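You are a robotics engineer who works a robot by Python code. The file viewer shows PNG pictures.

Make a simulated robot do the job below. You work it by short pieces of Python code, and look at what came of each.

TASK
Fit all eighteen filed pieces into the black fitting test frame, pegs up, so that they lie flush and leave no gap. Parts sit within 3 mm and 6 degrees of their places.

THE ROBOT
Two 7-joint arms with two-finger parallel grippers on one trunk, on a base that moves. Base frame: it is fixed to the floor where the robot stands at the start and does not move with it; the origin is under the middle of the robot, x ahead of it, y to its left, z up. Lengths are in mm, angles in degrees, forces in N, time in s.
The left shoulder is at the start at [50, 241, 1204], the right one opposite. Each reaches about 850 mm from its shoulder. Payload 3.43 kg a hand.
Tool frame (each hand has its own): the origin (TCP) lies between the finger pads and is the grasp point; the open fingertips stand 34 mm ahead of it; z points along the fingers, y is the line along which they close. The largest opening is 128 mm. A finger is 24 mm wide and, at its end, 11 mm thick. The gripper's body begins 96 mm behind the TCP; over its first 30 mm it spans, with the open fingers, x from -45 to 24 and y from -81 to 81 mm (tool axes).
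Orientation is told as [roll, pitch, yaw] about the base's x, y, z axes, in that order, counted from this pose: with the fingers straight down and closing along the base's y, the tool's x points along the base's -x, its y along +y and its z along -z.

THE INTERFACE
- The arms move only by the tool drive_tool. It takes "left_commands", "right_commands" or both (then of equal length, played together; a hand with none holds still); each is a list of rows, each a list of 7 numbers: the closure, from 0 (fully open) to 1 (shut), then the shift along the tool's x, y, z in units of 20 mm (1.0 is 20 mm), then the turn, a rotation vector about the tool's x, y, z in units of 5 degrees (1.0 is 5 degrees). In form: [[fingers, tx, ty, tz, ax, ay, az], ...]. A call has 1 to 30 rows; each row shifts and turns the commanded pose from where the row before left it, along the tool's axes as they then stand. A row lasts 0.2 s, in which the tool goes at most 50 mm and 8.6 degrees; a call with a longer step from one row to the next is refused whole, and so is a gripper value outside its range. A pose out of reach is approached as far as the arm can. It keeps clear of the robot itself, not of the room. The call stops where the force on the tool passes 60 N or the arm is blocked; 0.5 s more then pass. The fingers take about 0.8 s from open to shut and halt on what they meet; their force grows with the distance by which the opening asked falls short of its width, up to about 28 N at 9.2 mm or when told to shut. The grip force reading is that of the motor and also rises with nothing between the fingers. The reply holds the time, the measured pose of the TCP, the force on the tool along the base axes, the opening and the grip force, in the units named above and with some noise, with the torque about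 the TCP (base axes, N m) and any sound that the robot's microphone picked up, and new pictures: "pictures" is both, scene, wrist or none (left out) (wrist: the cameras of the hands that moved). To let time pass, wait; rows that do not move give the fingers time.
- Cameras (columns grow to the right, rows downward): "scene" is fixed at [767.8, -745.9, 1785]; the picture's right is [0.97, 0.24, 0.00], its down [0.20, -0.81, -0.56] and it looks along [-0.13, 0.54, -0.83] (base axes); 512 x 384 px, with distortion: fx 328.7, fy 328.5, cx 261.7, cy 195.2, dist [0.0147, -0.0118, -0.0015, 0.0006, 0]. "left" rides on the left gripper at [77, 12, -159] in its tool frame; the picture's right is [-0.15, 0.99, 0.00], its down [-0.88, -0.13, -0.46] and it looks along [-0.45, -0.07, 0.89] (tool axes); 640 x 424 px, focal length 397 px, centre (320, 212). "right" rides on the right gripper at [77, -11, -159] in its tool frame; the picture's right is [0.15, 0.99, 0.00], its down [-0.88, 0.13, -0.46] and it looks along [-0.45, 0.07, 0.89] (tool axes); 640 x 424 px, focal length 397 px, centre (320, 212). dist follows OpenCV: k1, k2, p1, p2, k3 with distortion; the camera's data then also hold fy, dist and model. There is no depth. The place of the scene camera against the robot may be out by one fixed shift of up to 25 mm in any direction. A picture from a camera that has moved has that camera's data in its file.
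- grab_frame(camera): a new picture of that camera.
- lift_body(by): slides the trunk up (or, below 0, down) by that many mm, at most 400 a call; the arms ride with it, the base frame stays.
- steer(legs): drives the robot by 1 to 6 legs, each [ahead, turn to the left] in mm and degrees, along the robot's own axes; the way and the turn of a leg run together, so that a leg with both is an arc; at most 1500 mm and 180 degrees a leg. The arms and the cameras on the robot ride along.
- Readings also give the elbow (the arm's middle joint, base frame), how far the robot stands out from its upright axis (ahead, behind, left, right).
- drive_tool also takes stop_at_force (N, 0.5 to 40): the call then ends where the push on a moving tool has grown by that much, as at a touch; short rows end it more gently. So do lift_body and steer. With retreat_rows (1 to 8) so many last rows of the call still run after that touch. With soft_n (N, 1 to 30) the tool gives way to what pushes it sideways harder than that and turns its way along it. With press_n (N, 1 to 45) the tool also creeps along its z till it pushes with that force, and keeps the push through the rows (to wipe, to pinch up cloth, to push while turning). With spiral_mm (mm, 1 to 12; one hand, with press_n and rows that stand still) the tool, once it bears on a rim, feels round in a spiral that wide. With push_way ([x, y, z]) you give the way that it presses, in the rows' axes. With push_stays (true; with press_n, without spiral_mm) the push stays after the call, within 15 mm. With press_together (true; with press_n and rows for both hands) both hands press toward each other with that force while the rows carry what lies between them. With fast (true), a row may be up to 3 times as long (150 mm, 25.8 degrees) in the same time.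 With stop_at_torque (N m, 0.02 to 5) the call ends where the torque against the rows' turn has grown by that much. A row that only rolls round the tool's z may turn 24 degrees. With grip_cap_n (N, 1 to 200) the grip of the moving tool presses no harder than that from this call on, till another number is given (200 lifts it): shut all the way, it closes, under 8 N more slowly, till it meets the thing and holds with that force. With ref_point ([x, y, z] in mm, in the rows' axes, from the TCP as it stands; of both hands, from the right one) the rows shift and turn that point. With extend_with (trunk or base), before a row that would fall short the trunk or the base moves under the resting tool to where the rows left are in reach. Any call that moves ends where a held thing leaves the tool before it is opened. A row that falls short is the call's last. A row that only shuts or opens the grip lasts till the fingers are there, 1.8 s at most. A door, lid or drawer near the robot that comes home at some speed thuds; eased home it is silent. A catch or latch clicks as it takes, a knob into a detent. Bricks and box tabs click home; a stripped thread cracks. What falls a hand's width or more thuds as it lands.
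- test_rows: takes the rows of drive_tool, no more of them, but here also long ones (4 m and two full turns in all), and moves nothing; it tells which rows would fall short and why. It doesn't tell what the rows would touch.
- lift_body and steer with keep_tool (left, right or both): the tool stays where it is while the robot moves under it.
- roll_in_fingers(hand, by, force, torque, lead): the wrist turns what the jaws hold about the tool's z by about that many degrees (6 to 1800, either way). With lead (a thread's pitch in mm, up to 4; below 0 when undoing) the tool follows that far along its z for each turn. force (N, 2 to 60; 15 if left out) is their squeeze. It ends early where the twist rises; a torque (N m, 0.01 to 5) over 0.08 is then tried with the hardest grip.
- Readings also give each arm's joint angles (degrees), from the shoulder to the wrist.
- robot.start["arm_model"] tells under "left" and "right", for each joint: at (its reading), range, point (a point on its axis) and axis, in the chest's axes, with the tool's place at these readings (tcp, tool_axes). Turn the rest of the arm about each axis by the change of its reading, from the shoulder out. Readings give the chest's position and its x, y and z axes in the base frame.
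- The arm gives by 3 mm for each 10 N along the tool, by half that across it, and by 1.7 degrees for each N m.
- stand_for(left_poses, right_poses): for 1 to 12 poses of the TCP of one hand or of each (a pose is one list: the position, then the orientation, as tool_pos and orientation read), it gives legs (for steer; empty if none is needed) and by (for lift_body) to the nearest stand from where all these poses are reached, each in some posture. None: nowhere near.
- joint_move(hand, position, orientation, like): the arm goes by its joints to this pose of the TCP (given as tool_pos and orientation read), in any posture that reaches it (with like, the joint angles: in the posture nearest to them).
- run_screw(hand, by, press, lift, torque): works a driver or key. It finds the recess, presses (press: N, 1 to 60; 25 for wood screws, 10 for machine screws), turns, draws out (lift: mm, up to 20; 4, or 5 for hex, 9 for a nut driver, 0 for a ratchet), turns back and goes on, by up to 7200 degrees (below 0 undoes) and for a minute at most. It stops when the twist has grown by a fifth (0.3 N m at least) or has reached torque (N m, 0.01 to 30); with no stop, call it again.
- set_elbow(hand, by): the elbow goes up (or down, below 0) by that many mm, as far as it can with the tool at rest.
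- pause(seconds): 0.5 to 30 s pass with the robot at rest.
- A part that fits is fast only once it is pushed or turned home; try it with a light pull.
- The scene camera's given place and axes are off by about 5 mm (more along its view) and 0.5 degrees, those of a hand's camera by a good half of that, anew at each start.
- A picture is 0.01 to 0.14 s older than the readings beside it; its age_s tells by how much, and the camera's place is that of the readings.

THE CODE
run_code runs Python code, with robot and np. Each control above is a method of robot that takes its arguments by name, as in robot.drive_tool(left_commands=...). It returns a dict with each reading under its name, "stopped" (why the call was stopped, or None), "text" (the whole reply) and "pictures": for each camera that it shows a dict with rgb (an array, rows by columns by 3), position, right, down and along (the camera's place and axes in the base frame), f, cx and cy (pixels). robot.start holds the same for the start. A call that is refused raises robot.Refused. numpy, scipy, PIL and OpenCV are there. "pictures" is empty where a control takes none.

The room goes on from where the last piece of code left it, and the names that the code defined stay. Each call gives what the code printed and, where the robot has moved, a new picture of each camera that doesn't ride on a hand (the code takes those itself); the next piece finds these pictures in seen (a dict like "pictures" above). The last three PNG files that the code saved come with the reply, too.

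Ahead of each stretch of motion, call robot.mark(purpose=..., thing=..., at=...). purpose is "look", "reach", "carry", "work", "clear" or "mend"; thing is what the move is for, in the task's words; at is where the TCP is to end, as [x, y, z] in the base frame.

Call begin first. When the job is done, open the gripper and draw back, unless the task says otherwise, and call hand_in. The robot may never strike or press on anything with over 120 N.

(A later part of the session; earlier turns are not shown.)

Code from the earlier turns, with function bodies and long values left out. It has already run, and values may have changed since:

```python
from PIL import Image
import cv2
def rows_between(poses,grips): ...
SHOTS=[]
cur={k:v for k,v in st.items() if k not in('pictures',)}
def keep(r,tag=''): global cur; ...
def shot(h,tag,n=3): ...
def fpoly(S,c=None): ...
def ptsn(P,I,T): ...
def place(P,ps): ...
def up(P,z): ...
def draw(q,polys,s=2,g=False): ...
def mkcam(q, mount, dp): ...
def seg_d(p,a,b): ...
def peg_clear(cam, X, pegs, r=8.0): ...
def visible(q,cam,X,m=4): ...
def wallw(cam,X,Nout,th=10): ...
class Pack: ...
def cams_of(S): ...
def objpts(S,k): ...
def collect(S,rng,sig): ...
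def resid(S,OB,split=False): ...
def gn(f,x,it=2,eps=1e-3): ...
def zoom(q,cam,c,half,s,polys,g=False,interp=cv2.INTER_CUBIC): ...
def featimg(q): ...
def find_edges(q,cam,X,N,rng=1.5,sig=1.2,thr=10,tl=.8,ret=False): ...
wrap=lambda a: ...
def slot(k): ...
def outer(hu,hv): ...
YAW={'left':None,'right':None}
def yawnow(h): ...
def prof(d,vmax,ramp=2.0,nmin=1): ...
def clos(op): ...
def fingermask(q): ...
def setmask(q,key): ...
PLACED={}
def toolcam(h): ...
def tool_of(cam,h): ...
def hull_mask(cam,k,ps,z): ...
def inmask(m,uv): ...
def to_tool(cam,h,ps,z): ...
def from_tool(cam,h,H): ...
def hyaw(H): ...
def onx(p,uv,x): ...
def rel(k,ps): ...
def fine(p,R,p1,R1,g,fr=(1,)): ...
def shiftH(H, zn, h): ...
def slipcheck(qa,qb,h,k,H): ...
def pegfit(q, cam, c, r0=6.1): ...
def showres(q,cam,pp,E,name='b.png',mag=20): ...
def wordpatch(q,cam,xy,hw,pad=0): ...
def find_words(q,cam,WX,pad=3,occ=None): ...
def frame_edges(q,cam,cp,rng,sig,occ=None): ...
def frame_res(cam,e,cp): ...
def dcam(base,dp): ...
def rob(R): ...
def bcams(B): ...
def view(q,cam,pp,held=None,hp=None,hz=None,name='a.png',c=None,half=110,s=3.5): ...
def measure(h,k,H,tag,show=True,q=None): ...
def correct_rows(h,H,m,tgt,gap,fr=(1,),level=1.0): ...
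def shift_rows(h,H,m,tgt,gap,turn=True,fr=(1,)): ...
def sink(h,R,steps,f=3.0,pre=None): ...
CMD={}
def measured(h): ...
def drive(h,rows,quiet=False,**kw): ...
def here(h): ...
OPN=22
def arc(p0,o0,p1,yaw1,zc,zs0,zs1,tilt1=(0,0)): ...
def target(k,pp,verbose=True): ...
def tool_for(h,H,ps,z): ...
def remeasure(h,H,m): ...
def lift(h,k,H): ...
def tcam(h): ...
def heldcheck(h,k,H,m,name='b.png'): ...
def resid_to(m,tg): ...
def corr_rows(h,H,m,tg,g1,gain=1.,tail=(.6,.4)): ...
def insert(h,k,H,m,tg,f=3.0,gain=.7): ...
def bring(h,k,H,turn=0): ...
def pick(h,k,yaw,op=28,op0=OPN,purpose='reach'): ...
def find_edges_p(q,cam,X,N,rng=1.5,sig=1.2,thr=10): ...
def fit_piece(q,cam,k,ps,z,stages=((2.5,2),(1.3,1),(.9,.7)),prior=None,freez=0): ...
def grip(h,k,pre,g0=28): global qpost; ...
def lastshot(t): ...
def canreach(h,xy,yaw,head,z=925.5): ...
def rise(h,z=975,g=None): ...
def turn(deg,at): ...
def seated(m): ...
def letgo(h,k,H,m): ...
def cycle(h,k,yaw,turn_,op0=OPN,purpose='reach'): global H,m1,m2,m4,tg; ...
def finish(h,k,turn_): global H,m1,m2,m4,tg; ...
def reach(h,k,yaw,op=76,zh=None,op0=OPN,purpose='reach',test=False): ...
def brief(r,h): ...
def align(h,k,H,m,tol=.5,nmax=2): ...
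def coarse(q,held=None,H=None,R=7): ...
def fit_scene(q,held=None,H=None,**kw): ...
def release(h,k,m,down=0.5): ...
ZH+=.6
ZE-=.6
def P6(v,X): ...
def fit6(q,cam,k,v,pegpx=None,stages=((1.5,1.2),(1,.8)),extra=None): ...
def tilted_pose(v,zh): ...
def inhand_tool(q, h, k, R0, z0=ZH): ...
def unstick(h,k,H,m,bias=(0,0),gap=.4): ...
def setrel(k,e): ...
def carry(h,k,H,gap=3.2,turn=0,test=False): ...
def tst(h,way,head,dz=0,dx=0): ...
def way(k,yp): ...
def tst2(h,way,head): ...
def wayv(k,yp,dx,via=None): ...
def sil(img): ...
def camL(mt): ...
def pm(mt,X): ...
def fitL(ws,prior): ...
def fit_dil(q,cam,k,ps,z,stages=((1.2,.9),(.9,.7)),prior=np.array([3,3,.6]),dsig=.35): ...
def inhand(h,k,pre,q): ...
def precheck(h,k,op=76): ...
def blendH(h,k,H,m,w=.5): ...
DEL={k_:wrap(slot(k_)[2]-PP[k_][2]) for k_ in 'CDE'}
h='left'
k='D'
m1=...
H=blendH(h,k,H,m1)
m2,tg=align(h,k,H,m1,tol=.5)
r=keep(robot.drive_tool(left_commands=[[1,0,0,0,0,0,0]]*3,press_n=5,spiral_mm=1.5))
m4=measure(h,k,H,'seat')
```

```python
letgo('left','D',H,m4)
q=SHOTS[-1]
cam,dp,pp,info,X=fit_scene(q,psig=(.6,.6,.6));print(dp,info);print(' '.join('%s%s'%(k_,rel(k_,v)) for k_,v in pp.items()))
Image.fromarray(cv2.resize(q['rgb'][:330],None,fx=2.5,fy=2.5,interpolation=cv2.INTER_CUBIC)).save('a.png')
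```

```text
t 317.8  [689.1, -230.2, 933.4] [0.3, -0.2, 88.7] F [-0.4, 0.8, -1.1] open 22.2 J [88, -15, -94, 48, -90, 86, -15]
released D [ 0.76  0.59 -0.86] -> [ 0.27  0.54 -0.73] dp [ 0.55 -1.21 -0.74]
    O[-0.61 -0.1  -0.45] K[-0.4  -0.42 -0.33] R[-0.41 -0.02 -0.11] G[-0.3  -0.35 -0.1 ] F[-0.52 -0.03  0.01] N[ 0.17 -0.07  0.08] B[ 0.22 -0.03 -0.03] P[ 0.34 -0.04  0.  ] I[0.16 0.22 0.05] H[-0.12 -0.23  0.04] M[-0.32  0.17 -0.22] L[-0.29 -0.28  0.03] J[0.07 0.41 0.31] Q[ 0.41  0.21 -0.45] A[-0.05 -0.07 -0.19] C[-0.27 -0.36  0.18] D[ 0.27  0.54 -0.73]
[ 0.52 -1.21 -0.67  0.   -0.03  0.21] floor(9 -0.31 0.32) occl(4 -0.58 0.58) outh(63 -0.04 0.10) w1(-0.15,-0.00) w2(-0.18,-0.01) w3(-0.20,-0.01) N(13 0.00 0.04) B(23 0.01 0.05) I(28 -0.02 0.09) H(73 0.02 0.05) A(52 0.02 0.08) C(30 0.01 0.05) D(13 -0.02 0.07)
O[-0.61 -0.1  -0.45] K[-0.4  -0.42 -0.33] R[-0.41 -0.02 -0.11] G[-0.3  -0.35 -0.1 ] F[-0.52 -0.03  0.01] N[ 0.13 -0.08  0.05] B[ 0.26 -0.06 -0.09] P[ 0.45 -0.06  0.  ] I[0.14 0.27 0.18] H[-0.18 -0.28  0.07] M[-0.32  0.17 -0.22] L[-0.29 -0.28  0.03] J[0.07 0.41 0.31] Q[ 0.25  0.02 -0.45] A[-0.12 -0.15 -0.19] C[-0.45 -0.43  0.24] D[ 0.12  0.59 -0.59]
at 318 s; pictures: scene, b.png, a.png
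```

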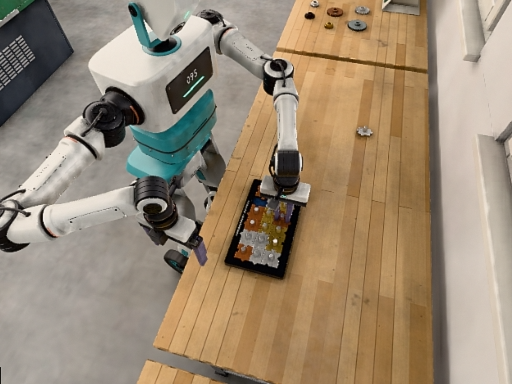

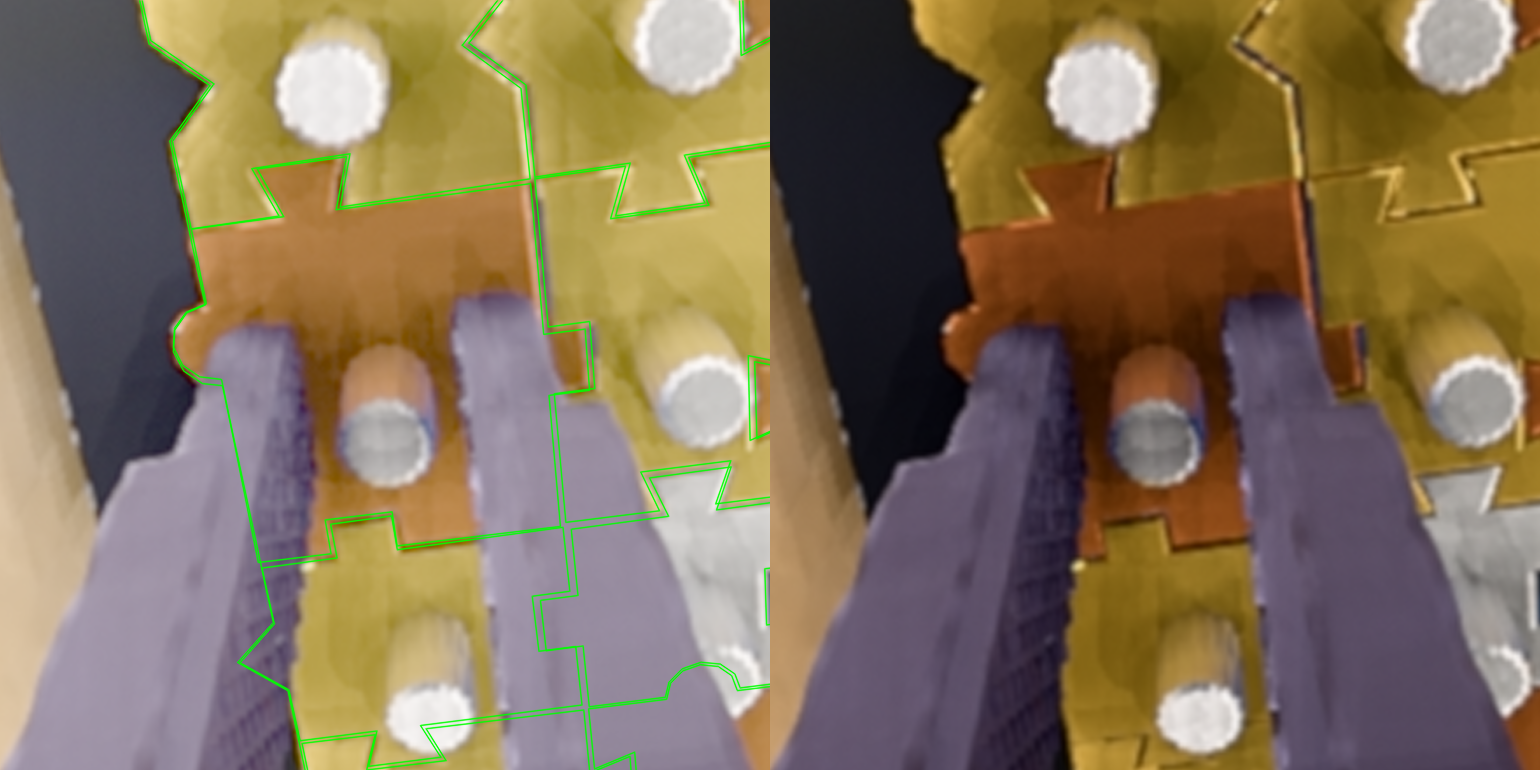

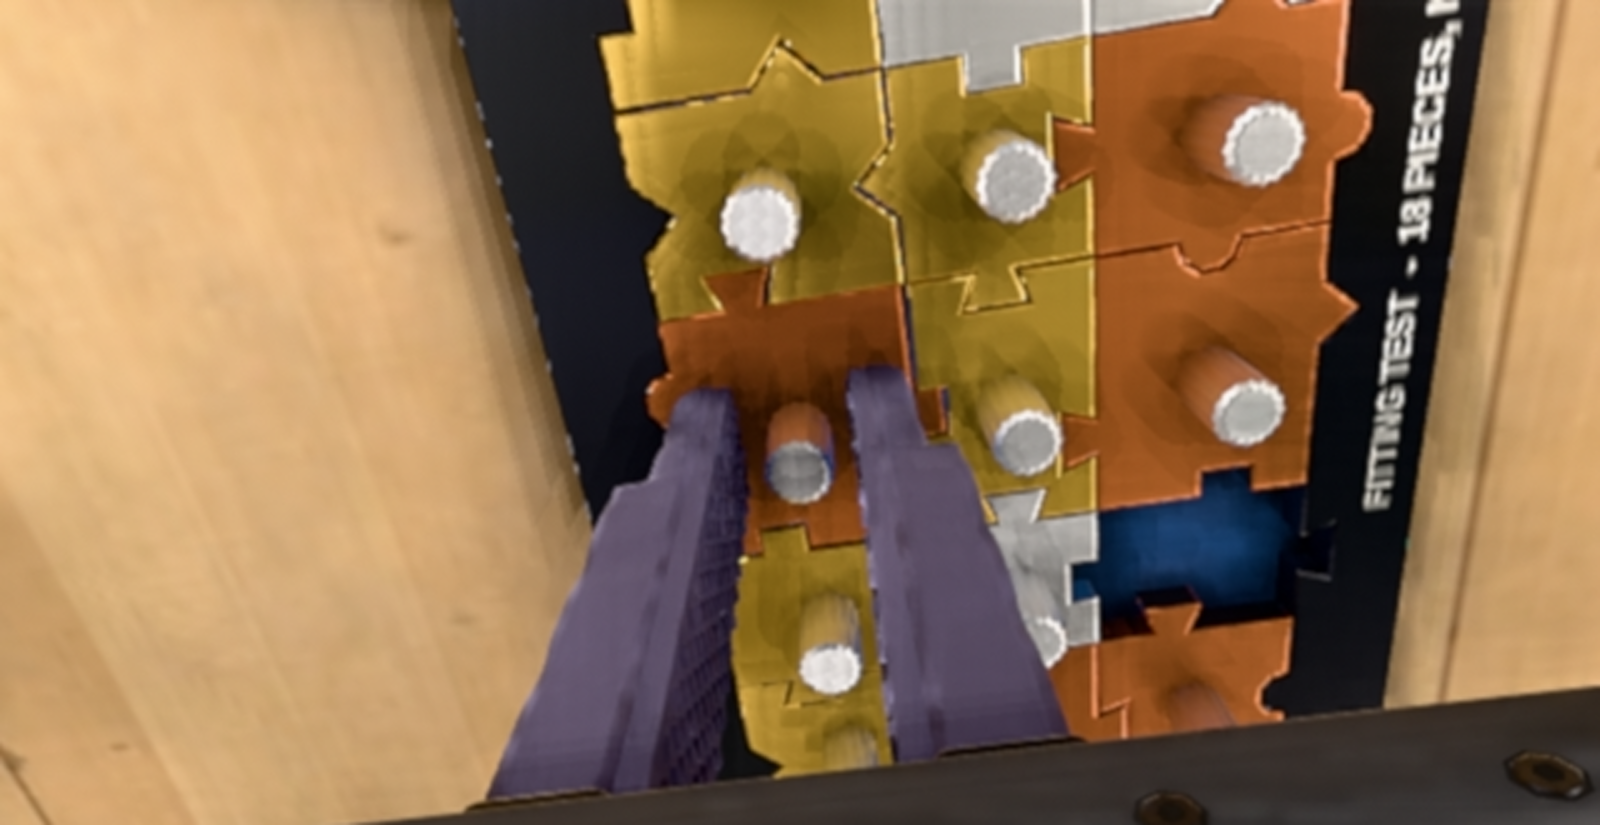

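```python
PLACED.update(pp)
h='left';k='E';m1=None
H=pick(h,k,88.7-DEL[k])
if H is not None and 11<cur[h+'_opening']<13.2:
    m1=bring(h,k,H,turn=DEL[k])
    if m1: tg,gf=target(k,m1['pp']);print(resid_to(m1,tg),gf(m1['p0']))
```

```text
lag [-2.93  0.56 -0.96] [-0.   -0.1   0.54]
t 322.3  [909.4, 217.6, 928.0] [-0.1, 0.0, 87.7] F [0.1, -0.3, 0.3] open 28.5 J [86, 38, -91, 51, -90, 86, -66]
pre [912.78 216.83 -93.05] vs survey [ 0.45 -0.21 -0.18] 64 mad 0.05 dil 0.11 in hand [ 0.32 -3.06 36.87] 0.74 [-0.07  0.04 87.68]
   lag [-4.    1.33 -0.3 ] [-0.12 -0.11  0.43]
t 323.6  [911.0, 218.0, 925.8] [-0.1, 0.1, 87.7] F [0.4, 1.0, 0.6] open 12.1 J [86, 38, -91, 50, -90, 85, -67]
post turned 0.30 81 mad 0.06 dil 0.12 heights [33.57 34.21 34.2 ] in hand [-0.44  0.38 34.11] 0.47 tilt [-0.07  0.08] peg [-0.54 -0.09  6.28]
   lag [-1.2   0.97 -0.1 ] [-0.1  -0.09  0.35]
t 325.5  [913.0, 217.9, 971.9] [-0.1, 0.1, 87.7] F [0.6, 0.2, -0.8] open 12.0 J [90, 38, -90, 50, -90, 90, -66]
   lag [-0.84 -1.28 -0.21] [-0.   -0.1   0.05]
t 329.4  [607.4, -186.4, 946.3] [-0.1, 0.0, 89.3] F [-0.7, -0.8, -1.2] open 12.0 J [89, -3, -93, 82, -91, 87, 8]
hov dp [ 1.33 -0.78 -0.18 -0.08  0.03  0.26] | over rim 2.09 | held [2.32 0.54 0.4 ] peg moved [-0.13  0.91] tool [ 608.87 -187.53  945.39] [-0.12  0.13 89.54]
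   outh(96 -0.02 0.11) w1(-0.11,-0.10) I(13 -0.02 0.05) H(38 0.04 0.09) M(56 0.01 0.07) J(24 -0.01 0.13) A(11 0.10 0.10) D(36 -0.09 0.17)
   I[0.09 0.2  0.23] H[-0.09 -0.42  0.12] M[-0.33  0.33 -0.14] J[-0.08  0.29  0.41] Q[ 0.18 -0.04 -0.45] A[-0.23 -0.15 -0.16] C[-0.4  -0.45  0.24] D[ 0.16  0.39 -0.3 ]
   refit in hand [ 0.18 -0.07  0.  ] 0.32 83 0.12
target E [-0.17 -0.23  0.06] least gap 0.23
[-2.48 -0.77 -0.34] -2.0690775914564035
at 329 s; pictures: scene, c.png, a.png, b.png
```

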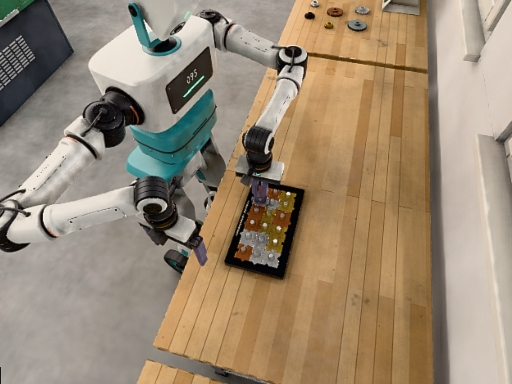

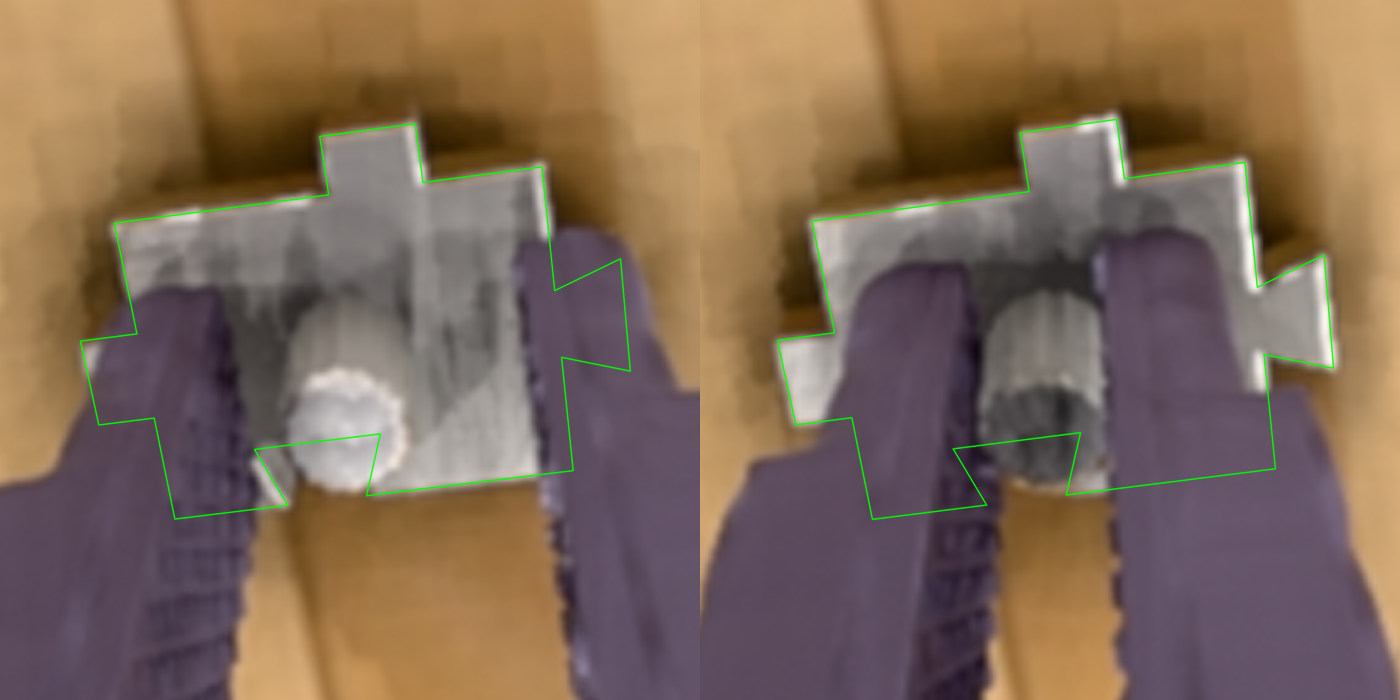

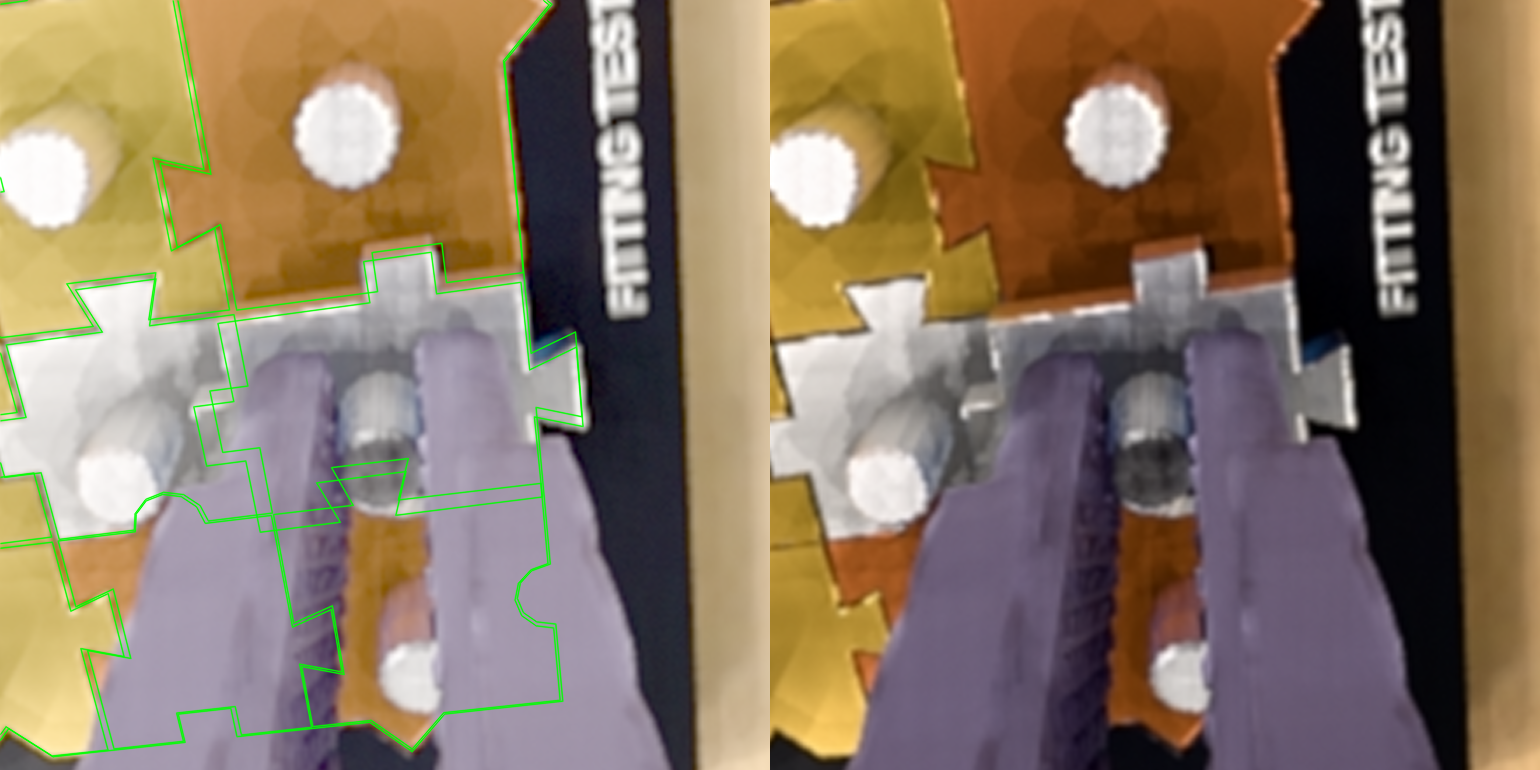

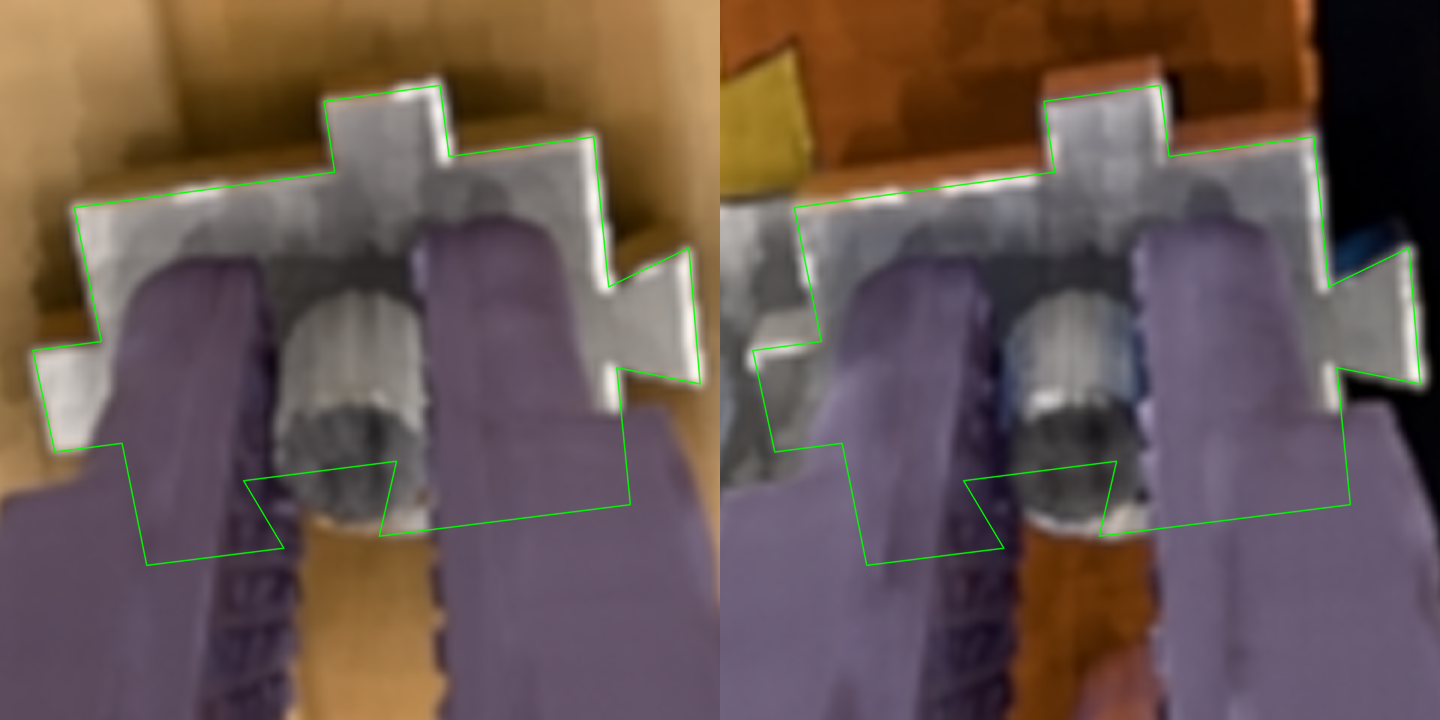

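```python
H=blendH(h,k,H,m1)
m2,tg=align(h,k,H,m1,tol=.5)
if np.linalg.norm(resid_to(m2,tg)[:2])<.8:
    r=insert(h,k,H,m2,tg,f=4);m4=measure(h,k,H,'seat');print(seated(m4))
```

```text
blend [ 0.03 -0.05  0.  ] 0.12 {'n': 83, 'mad': 0.0872177656526322, 'dl': np.float64(0.15782531793875001)}
target E [-0.17 -0.23  0.06] least gap 0.23
   off by [-2.51 -0.82 -0.22] least gap now -2.06
t 330.3  [608.3, -183.9, 944.4] [-0.1, 0.0, 89.3] F [-0.6, -0.5, -1.5] open 12.0 J [89, -3, -93, 82, -91, 87, 8]
cor dp [-0.03 -0.31  0.05 -0.05  0.02  0.2 ] | over rim 2.25 | held [-0.37 -0.82  0.24] peg moved [-0.24  0.89] tool [ 607.55 -184.78  945.56] [-0.08  0.13 89.5 ]
   outh(96 -0.04 0.13) w1(-0.08,-0.07) I(12 -0.02 0.05) H(39 0.03 0.07) M(61 0.01 0.06) J(24 -0.03 0.12) A(13 0.01 0.07) D(36 -0.10 0.17)
   I[0.09 0.23 0.23] H[-0.08 -0.37  0.09] M[-0.37  0.37 -0.18] J[-0.14  0.3   0.4 ] Q[ 0.31 -0.04 -0.45] A[-0.17 -0.18 -0.14] C[-0.45 -0.46  0.24] D[ 0.14  0.39 -0.28]
   off by [ 0.22  0.59 -0.12] least gap now -0.39
   lag [-0.08 -0.2   1.05] [0.   0.04 0.29]
t 332.9  [608.0, -183.5, 932.7] [0.0, 0.0, 89.3] F [0.3, 0.7, 2.1] open 12.0 J [88, -3, -94, 82, -92, 86, 8]
seat dp [-0.46 -1.46 -0.04 -0.07  0.02  0.19] | over rim -10.22 | held [-0.13 -0.16  0.26] peg moved [-0.3   1.15] tool [ 608.22 -185.04  933.08] [-0.04  0.12 89.52]
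   outh(93 -0.03 0.10) w1(-0.11,-0.13) I(12 -0.05 0.07) H(37 0.03 0.08) M(55 0.02 0.08) J(24 -0.03 0.12) Q(4 0.06 0.11) A(13 0.06 0.06) D(36 -0.06 0.11)
   I[0.08 0.2  0.24] H[-0.05 -0.38  0.11] M[-0.36  0.35 -0.18] J[-0.11  0.29  0.41] Q[ 0.3  -0.   -0.46] A[-0.2  -0.17 -0.15] C[-0.52 -0.35  0.24] D[ 0.13  0.37 -0.29]
True
at 333 s; pictures: scene, a.png
```

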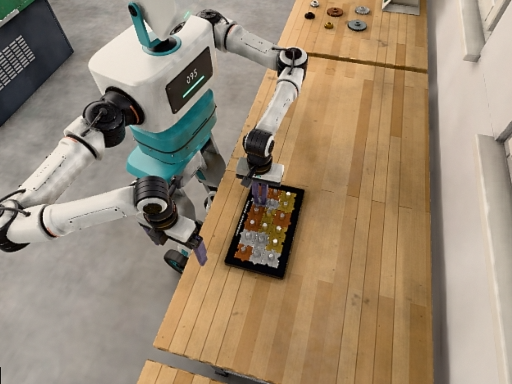

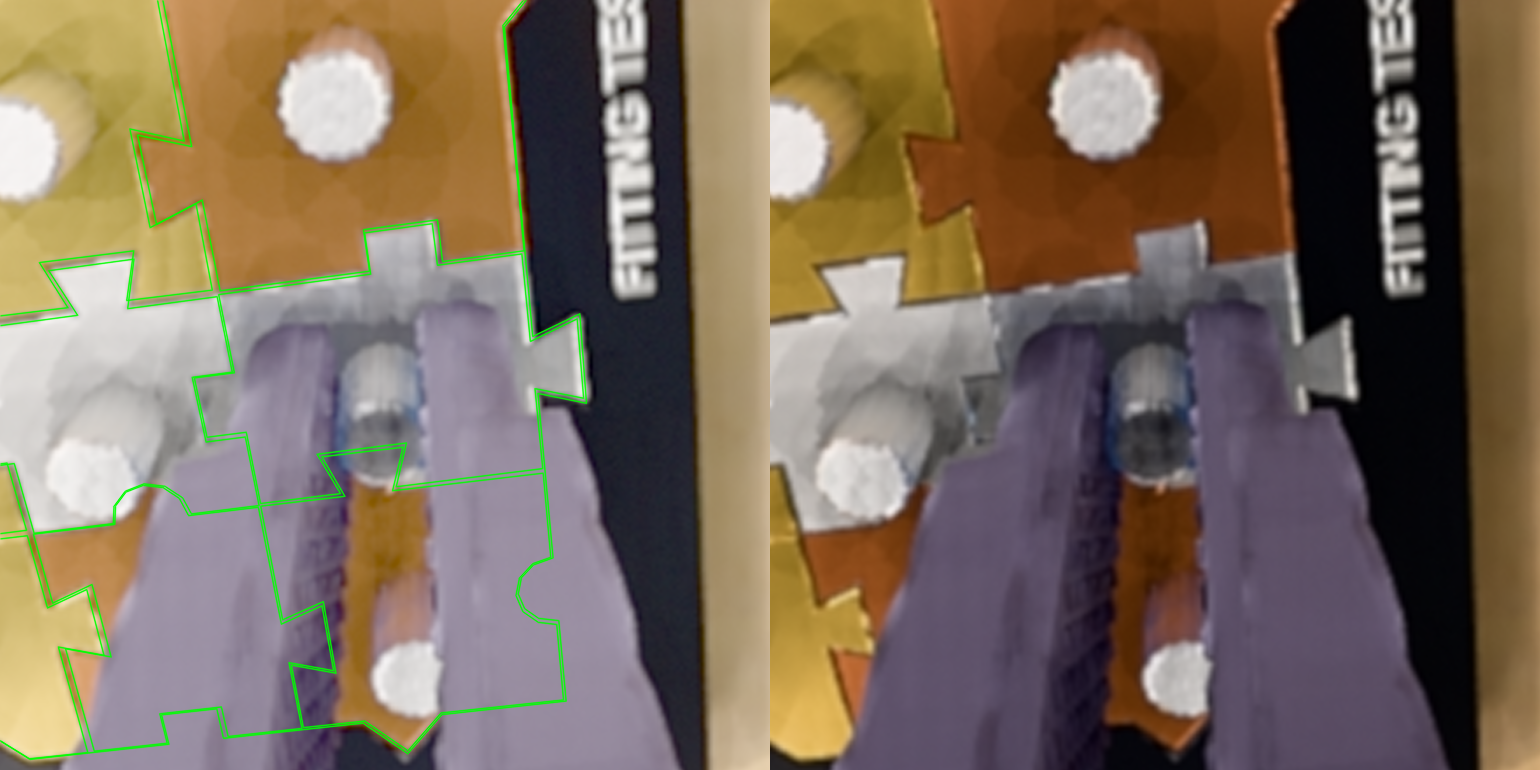

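```python
letgo('left','E',H,m4)
h='left';p,o=here(h);T=np.array([660,-165,1105.])
ps,a=arc(p,o,T,0,T[2],958,0);n=len(ps)-1
rows=rows_between(ps,[clos(OPN) if i<a+1 else 0 for i in range(n)])
tx=robot.test_rows(left_commands=rows)['text'];print(n,a,tx)
if 'short' not in tx:
    robot.mark(purpose='clear',thing='filed piece',at=T.tolist())
    r=drive(h,rows);YAW[h]=0
    q=shot(h,'final',6);q['free']=cv2.distanceTransform(np.pad(fingermask(q),1),cv2.DIST_L2,5)[1:-1,1:-1]
    cam,dp,pp,info,X=fit_scene(q,psig=(.5,.5,.5));print(dp,info);print(' '.join('%s%s'%(k_,rel(k_,v)) for k_,v in pp.items()))
    Image.fromarray(cv2.resize(q['rgb'][:260,:480],None,fx=3.3,fy=3.3,interpolation=cv2.INTER_CUBIC)).save('a.png')
    qs=shot('scene','finalS',6);Image.fromarray(cv2.resize(qs['rgb'][160:295,205:325],None,fx=7,fy=7,interpolation=cv2.INTER_CUBIC)).save('c.png')
```

```text
t 333.7  [607.6, -184.3, 931.4] [0.0, -0.1, 89.3] F [0.7, 0.7, 1.8] open 22.1 J [88, -3, -94, 82, -92, 86, 8]
released E [-0.05 -0.18  0.26] -> [-0.04 -0.23  0.27] dp [ 0.34 -0.45  0.15]
    O[-0.61 -0.1  -0.45] K[-0.4  -0.42 -0.33] R[-0.41 -0.02 -0.11] G[-0.3  -0.35 -0.1 ] F[-0.52 -0.03  0.01] N[ 0.13 -0.08  0.05] B[ 0.26 -0.06 -0.09] P[ 0.45 -0.06  0.  ] I[-0.01  0.21  0.26] H[-0.03 -0.39  0.1 ] M[-0.35  0.38 -0.17] L[-0.29 -0.28  0.03] J[-0.27  0.24  0.48] Q[ 0.28 -0.05 -0.46] A[-0.2  -0.17 -0.15] C[-0.52 -0.35  0.24] D[ 0.18  0.35 -0.05] E[-0.04 -0.23  0.27]
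15 3 every row is in reach
   lag [-0.9  0.  -1. ] [-0.3 -0.2 -0.1]
t 337.0  [659.1, -165.0, 1104.0] [-0.3, -0.2, -0.1] F [0.0, -0.9, -0.5] open 128.1 J [104, -1, -82, 71, -80, 101, -92]
[-0.23 -1.87 -0.97 -0.01  0.04  0.47] outh(153 0.01 0.17) w5(-0.01,-0.25) O(66 0.10 0.15) K(26 0.04 0.05) R(54 0.16 0.16) G(35 0.05 0.10) N(12 0.24 0.29) B(24 0.09 0.11) I(27 0.10 0.17) H(38 0.04 0.10) M(64 0.01 0.11) L(30 0.06 0.12) J(24 0.07 0.15) A(59 0.06 0.17) D(36 0.01 0.15) E(30 -0.03 0.10)
O[-0.27 -0.33 -0.38] K[-0.02 -0.68 -0.35] R[ 0.12 -0.16 -0.15] G[-0.23 -0.42 -0.08] F[-0.48 -0.25  0.01] N[0.15 0.03 0.08] B[ 0.23 -0.13 -0.07] P[ 0.32 -0.14  0.  ] I[-0.24  0.21  0.26] H[ 0.02 -0.29  0.12] M[-0.3   0.47 -0.26] L[-0.22  0.11  0.06] J[-0.36  0.31  0.4 ] Q[ 0.17 -0.21 -0.46] A[-0.08 -0.05 -0.18] C[-0.43 -0.31  0.24] D[0.25 0.4  0.1 ] E[-0.07 -0.21  0.34]
at 337 s; pictures: scene, b.png, a.png, c.png
```

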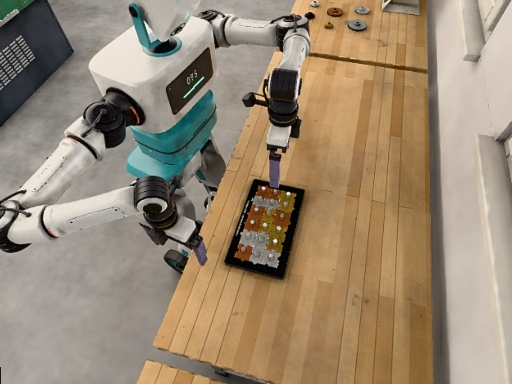

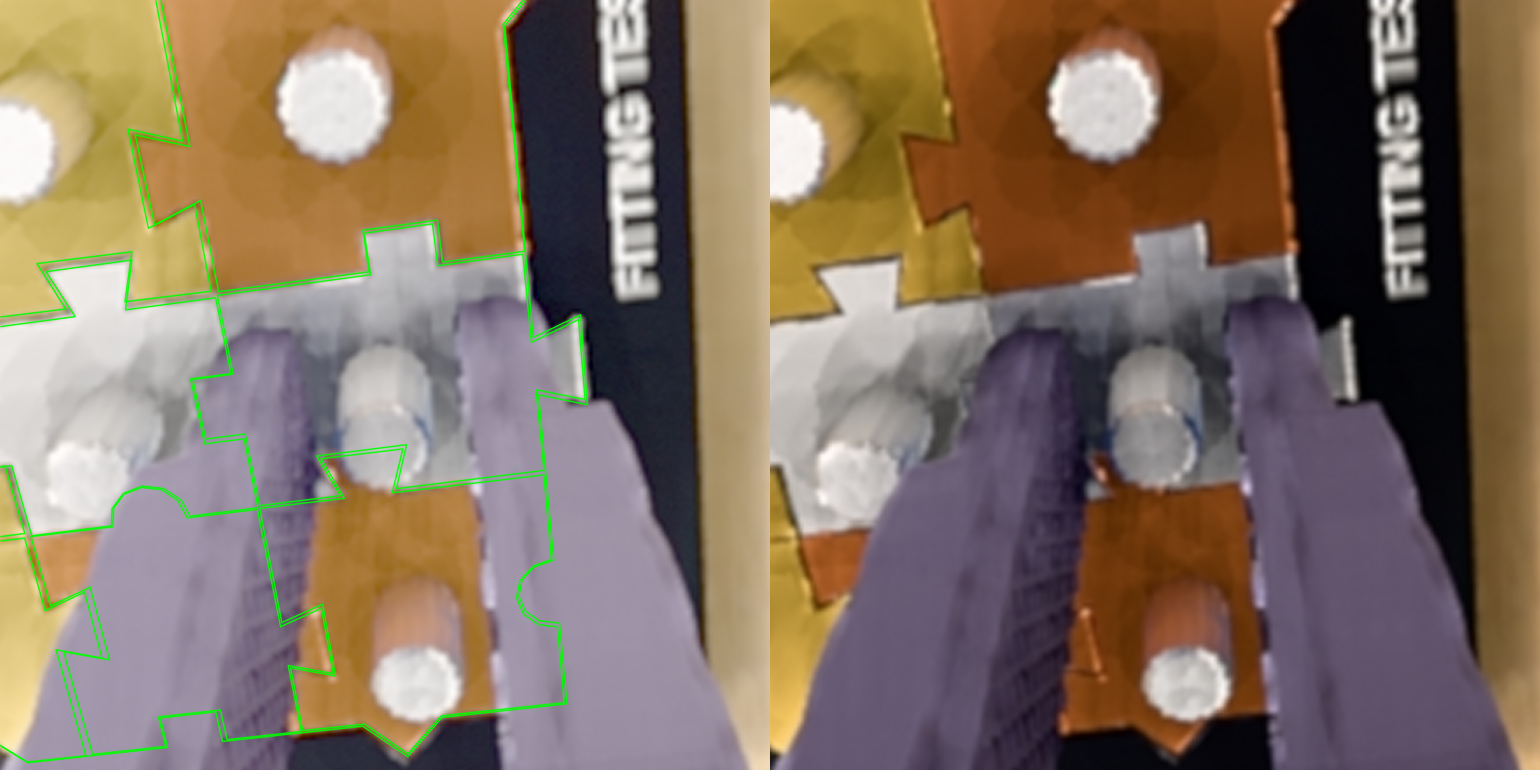

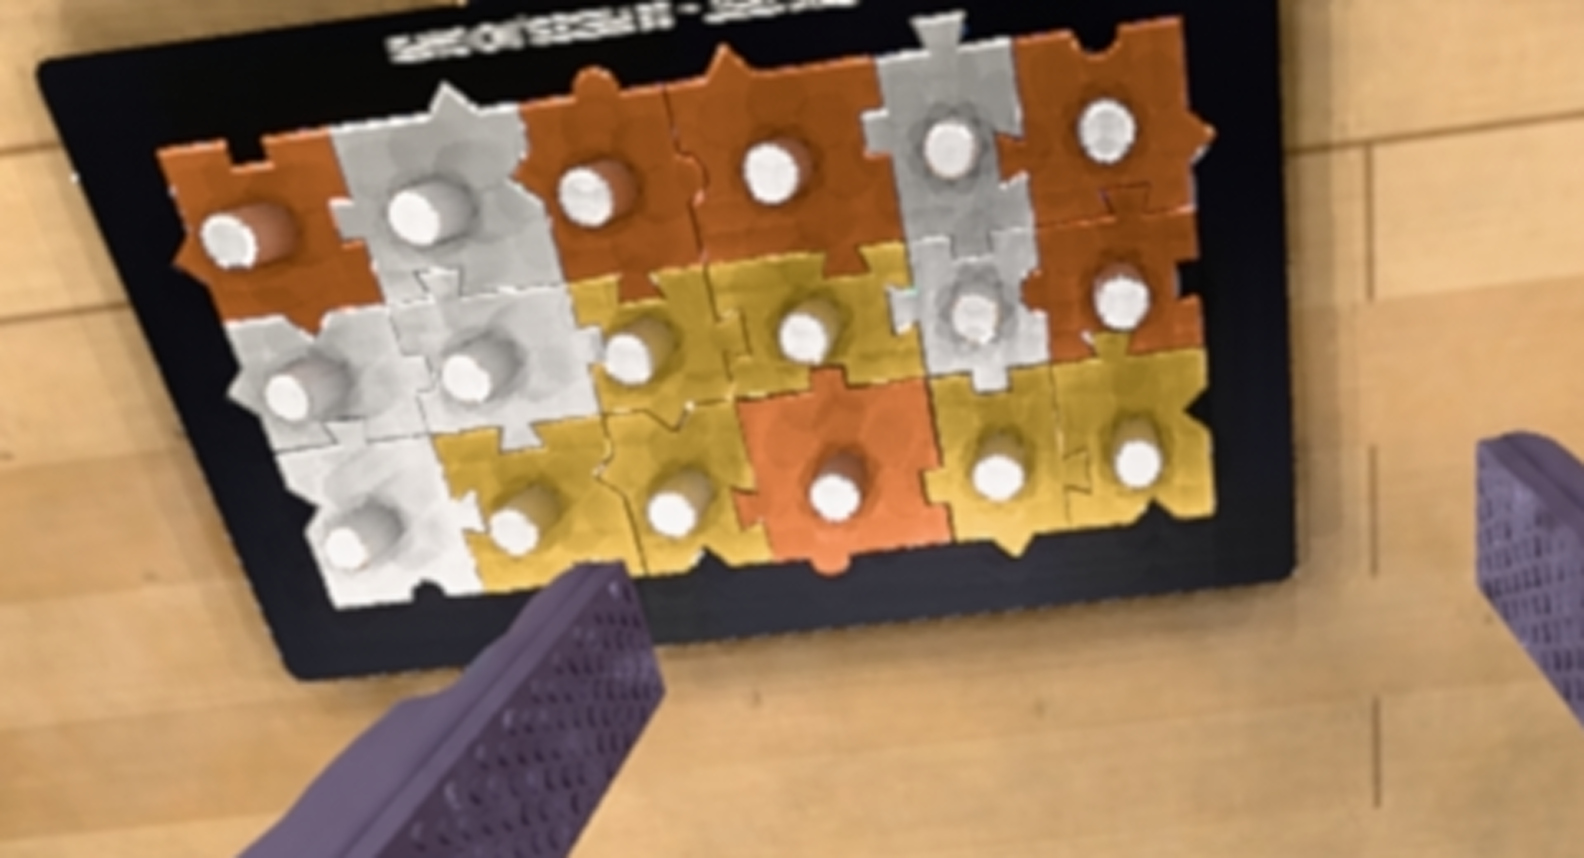

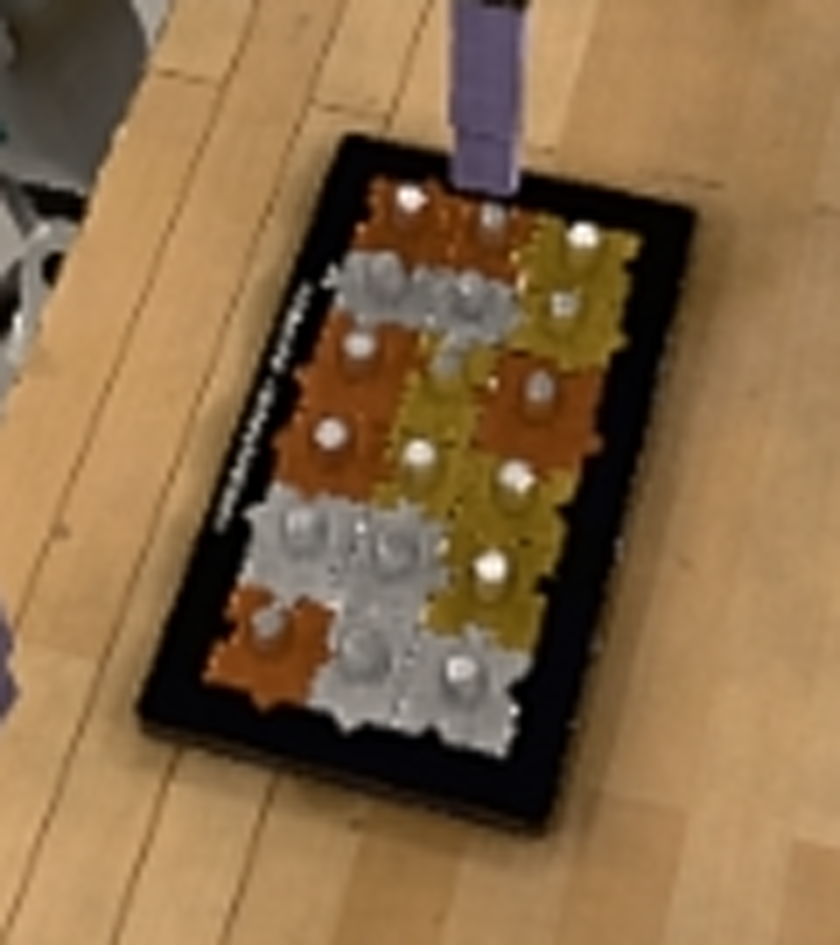

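Request:
hand_in()

```text
Handed in.
```

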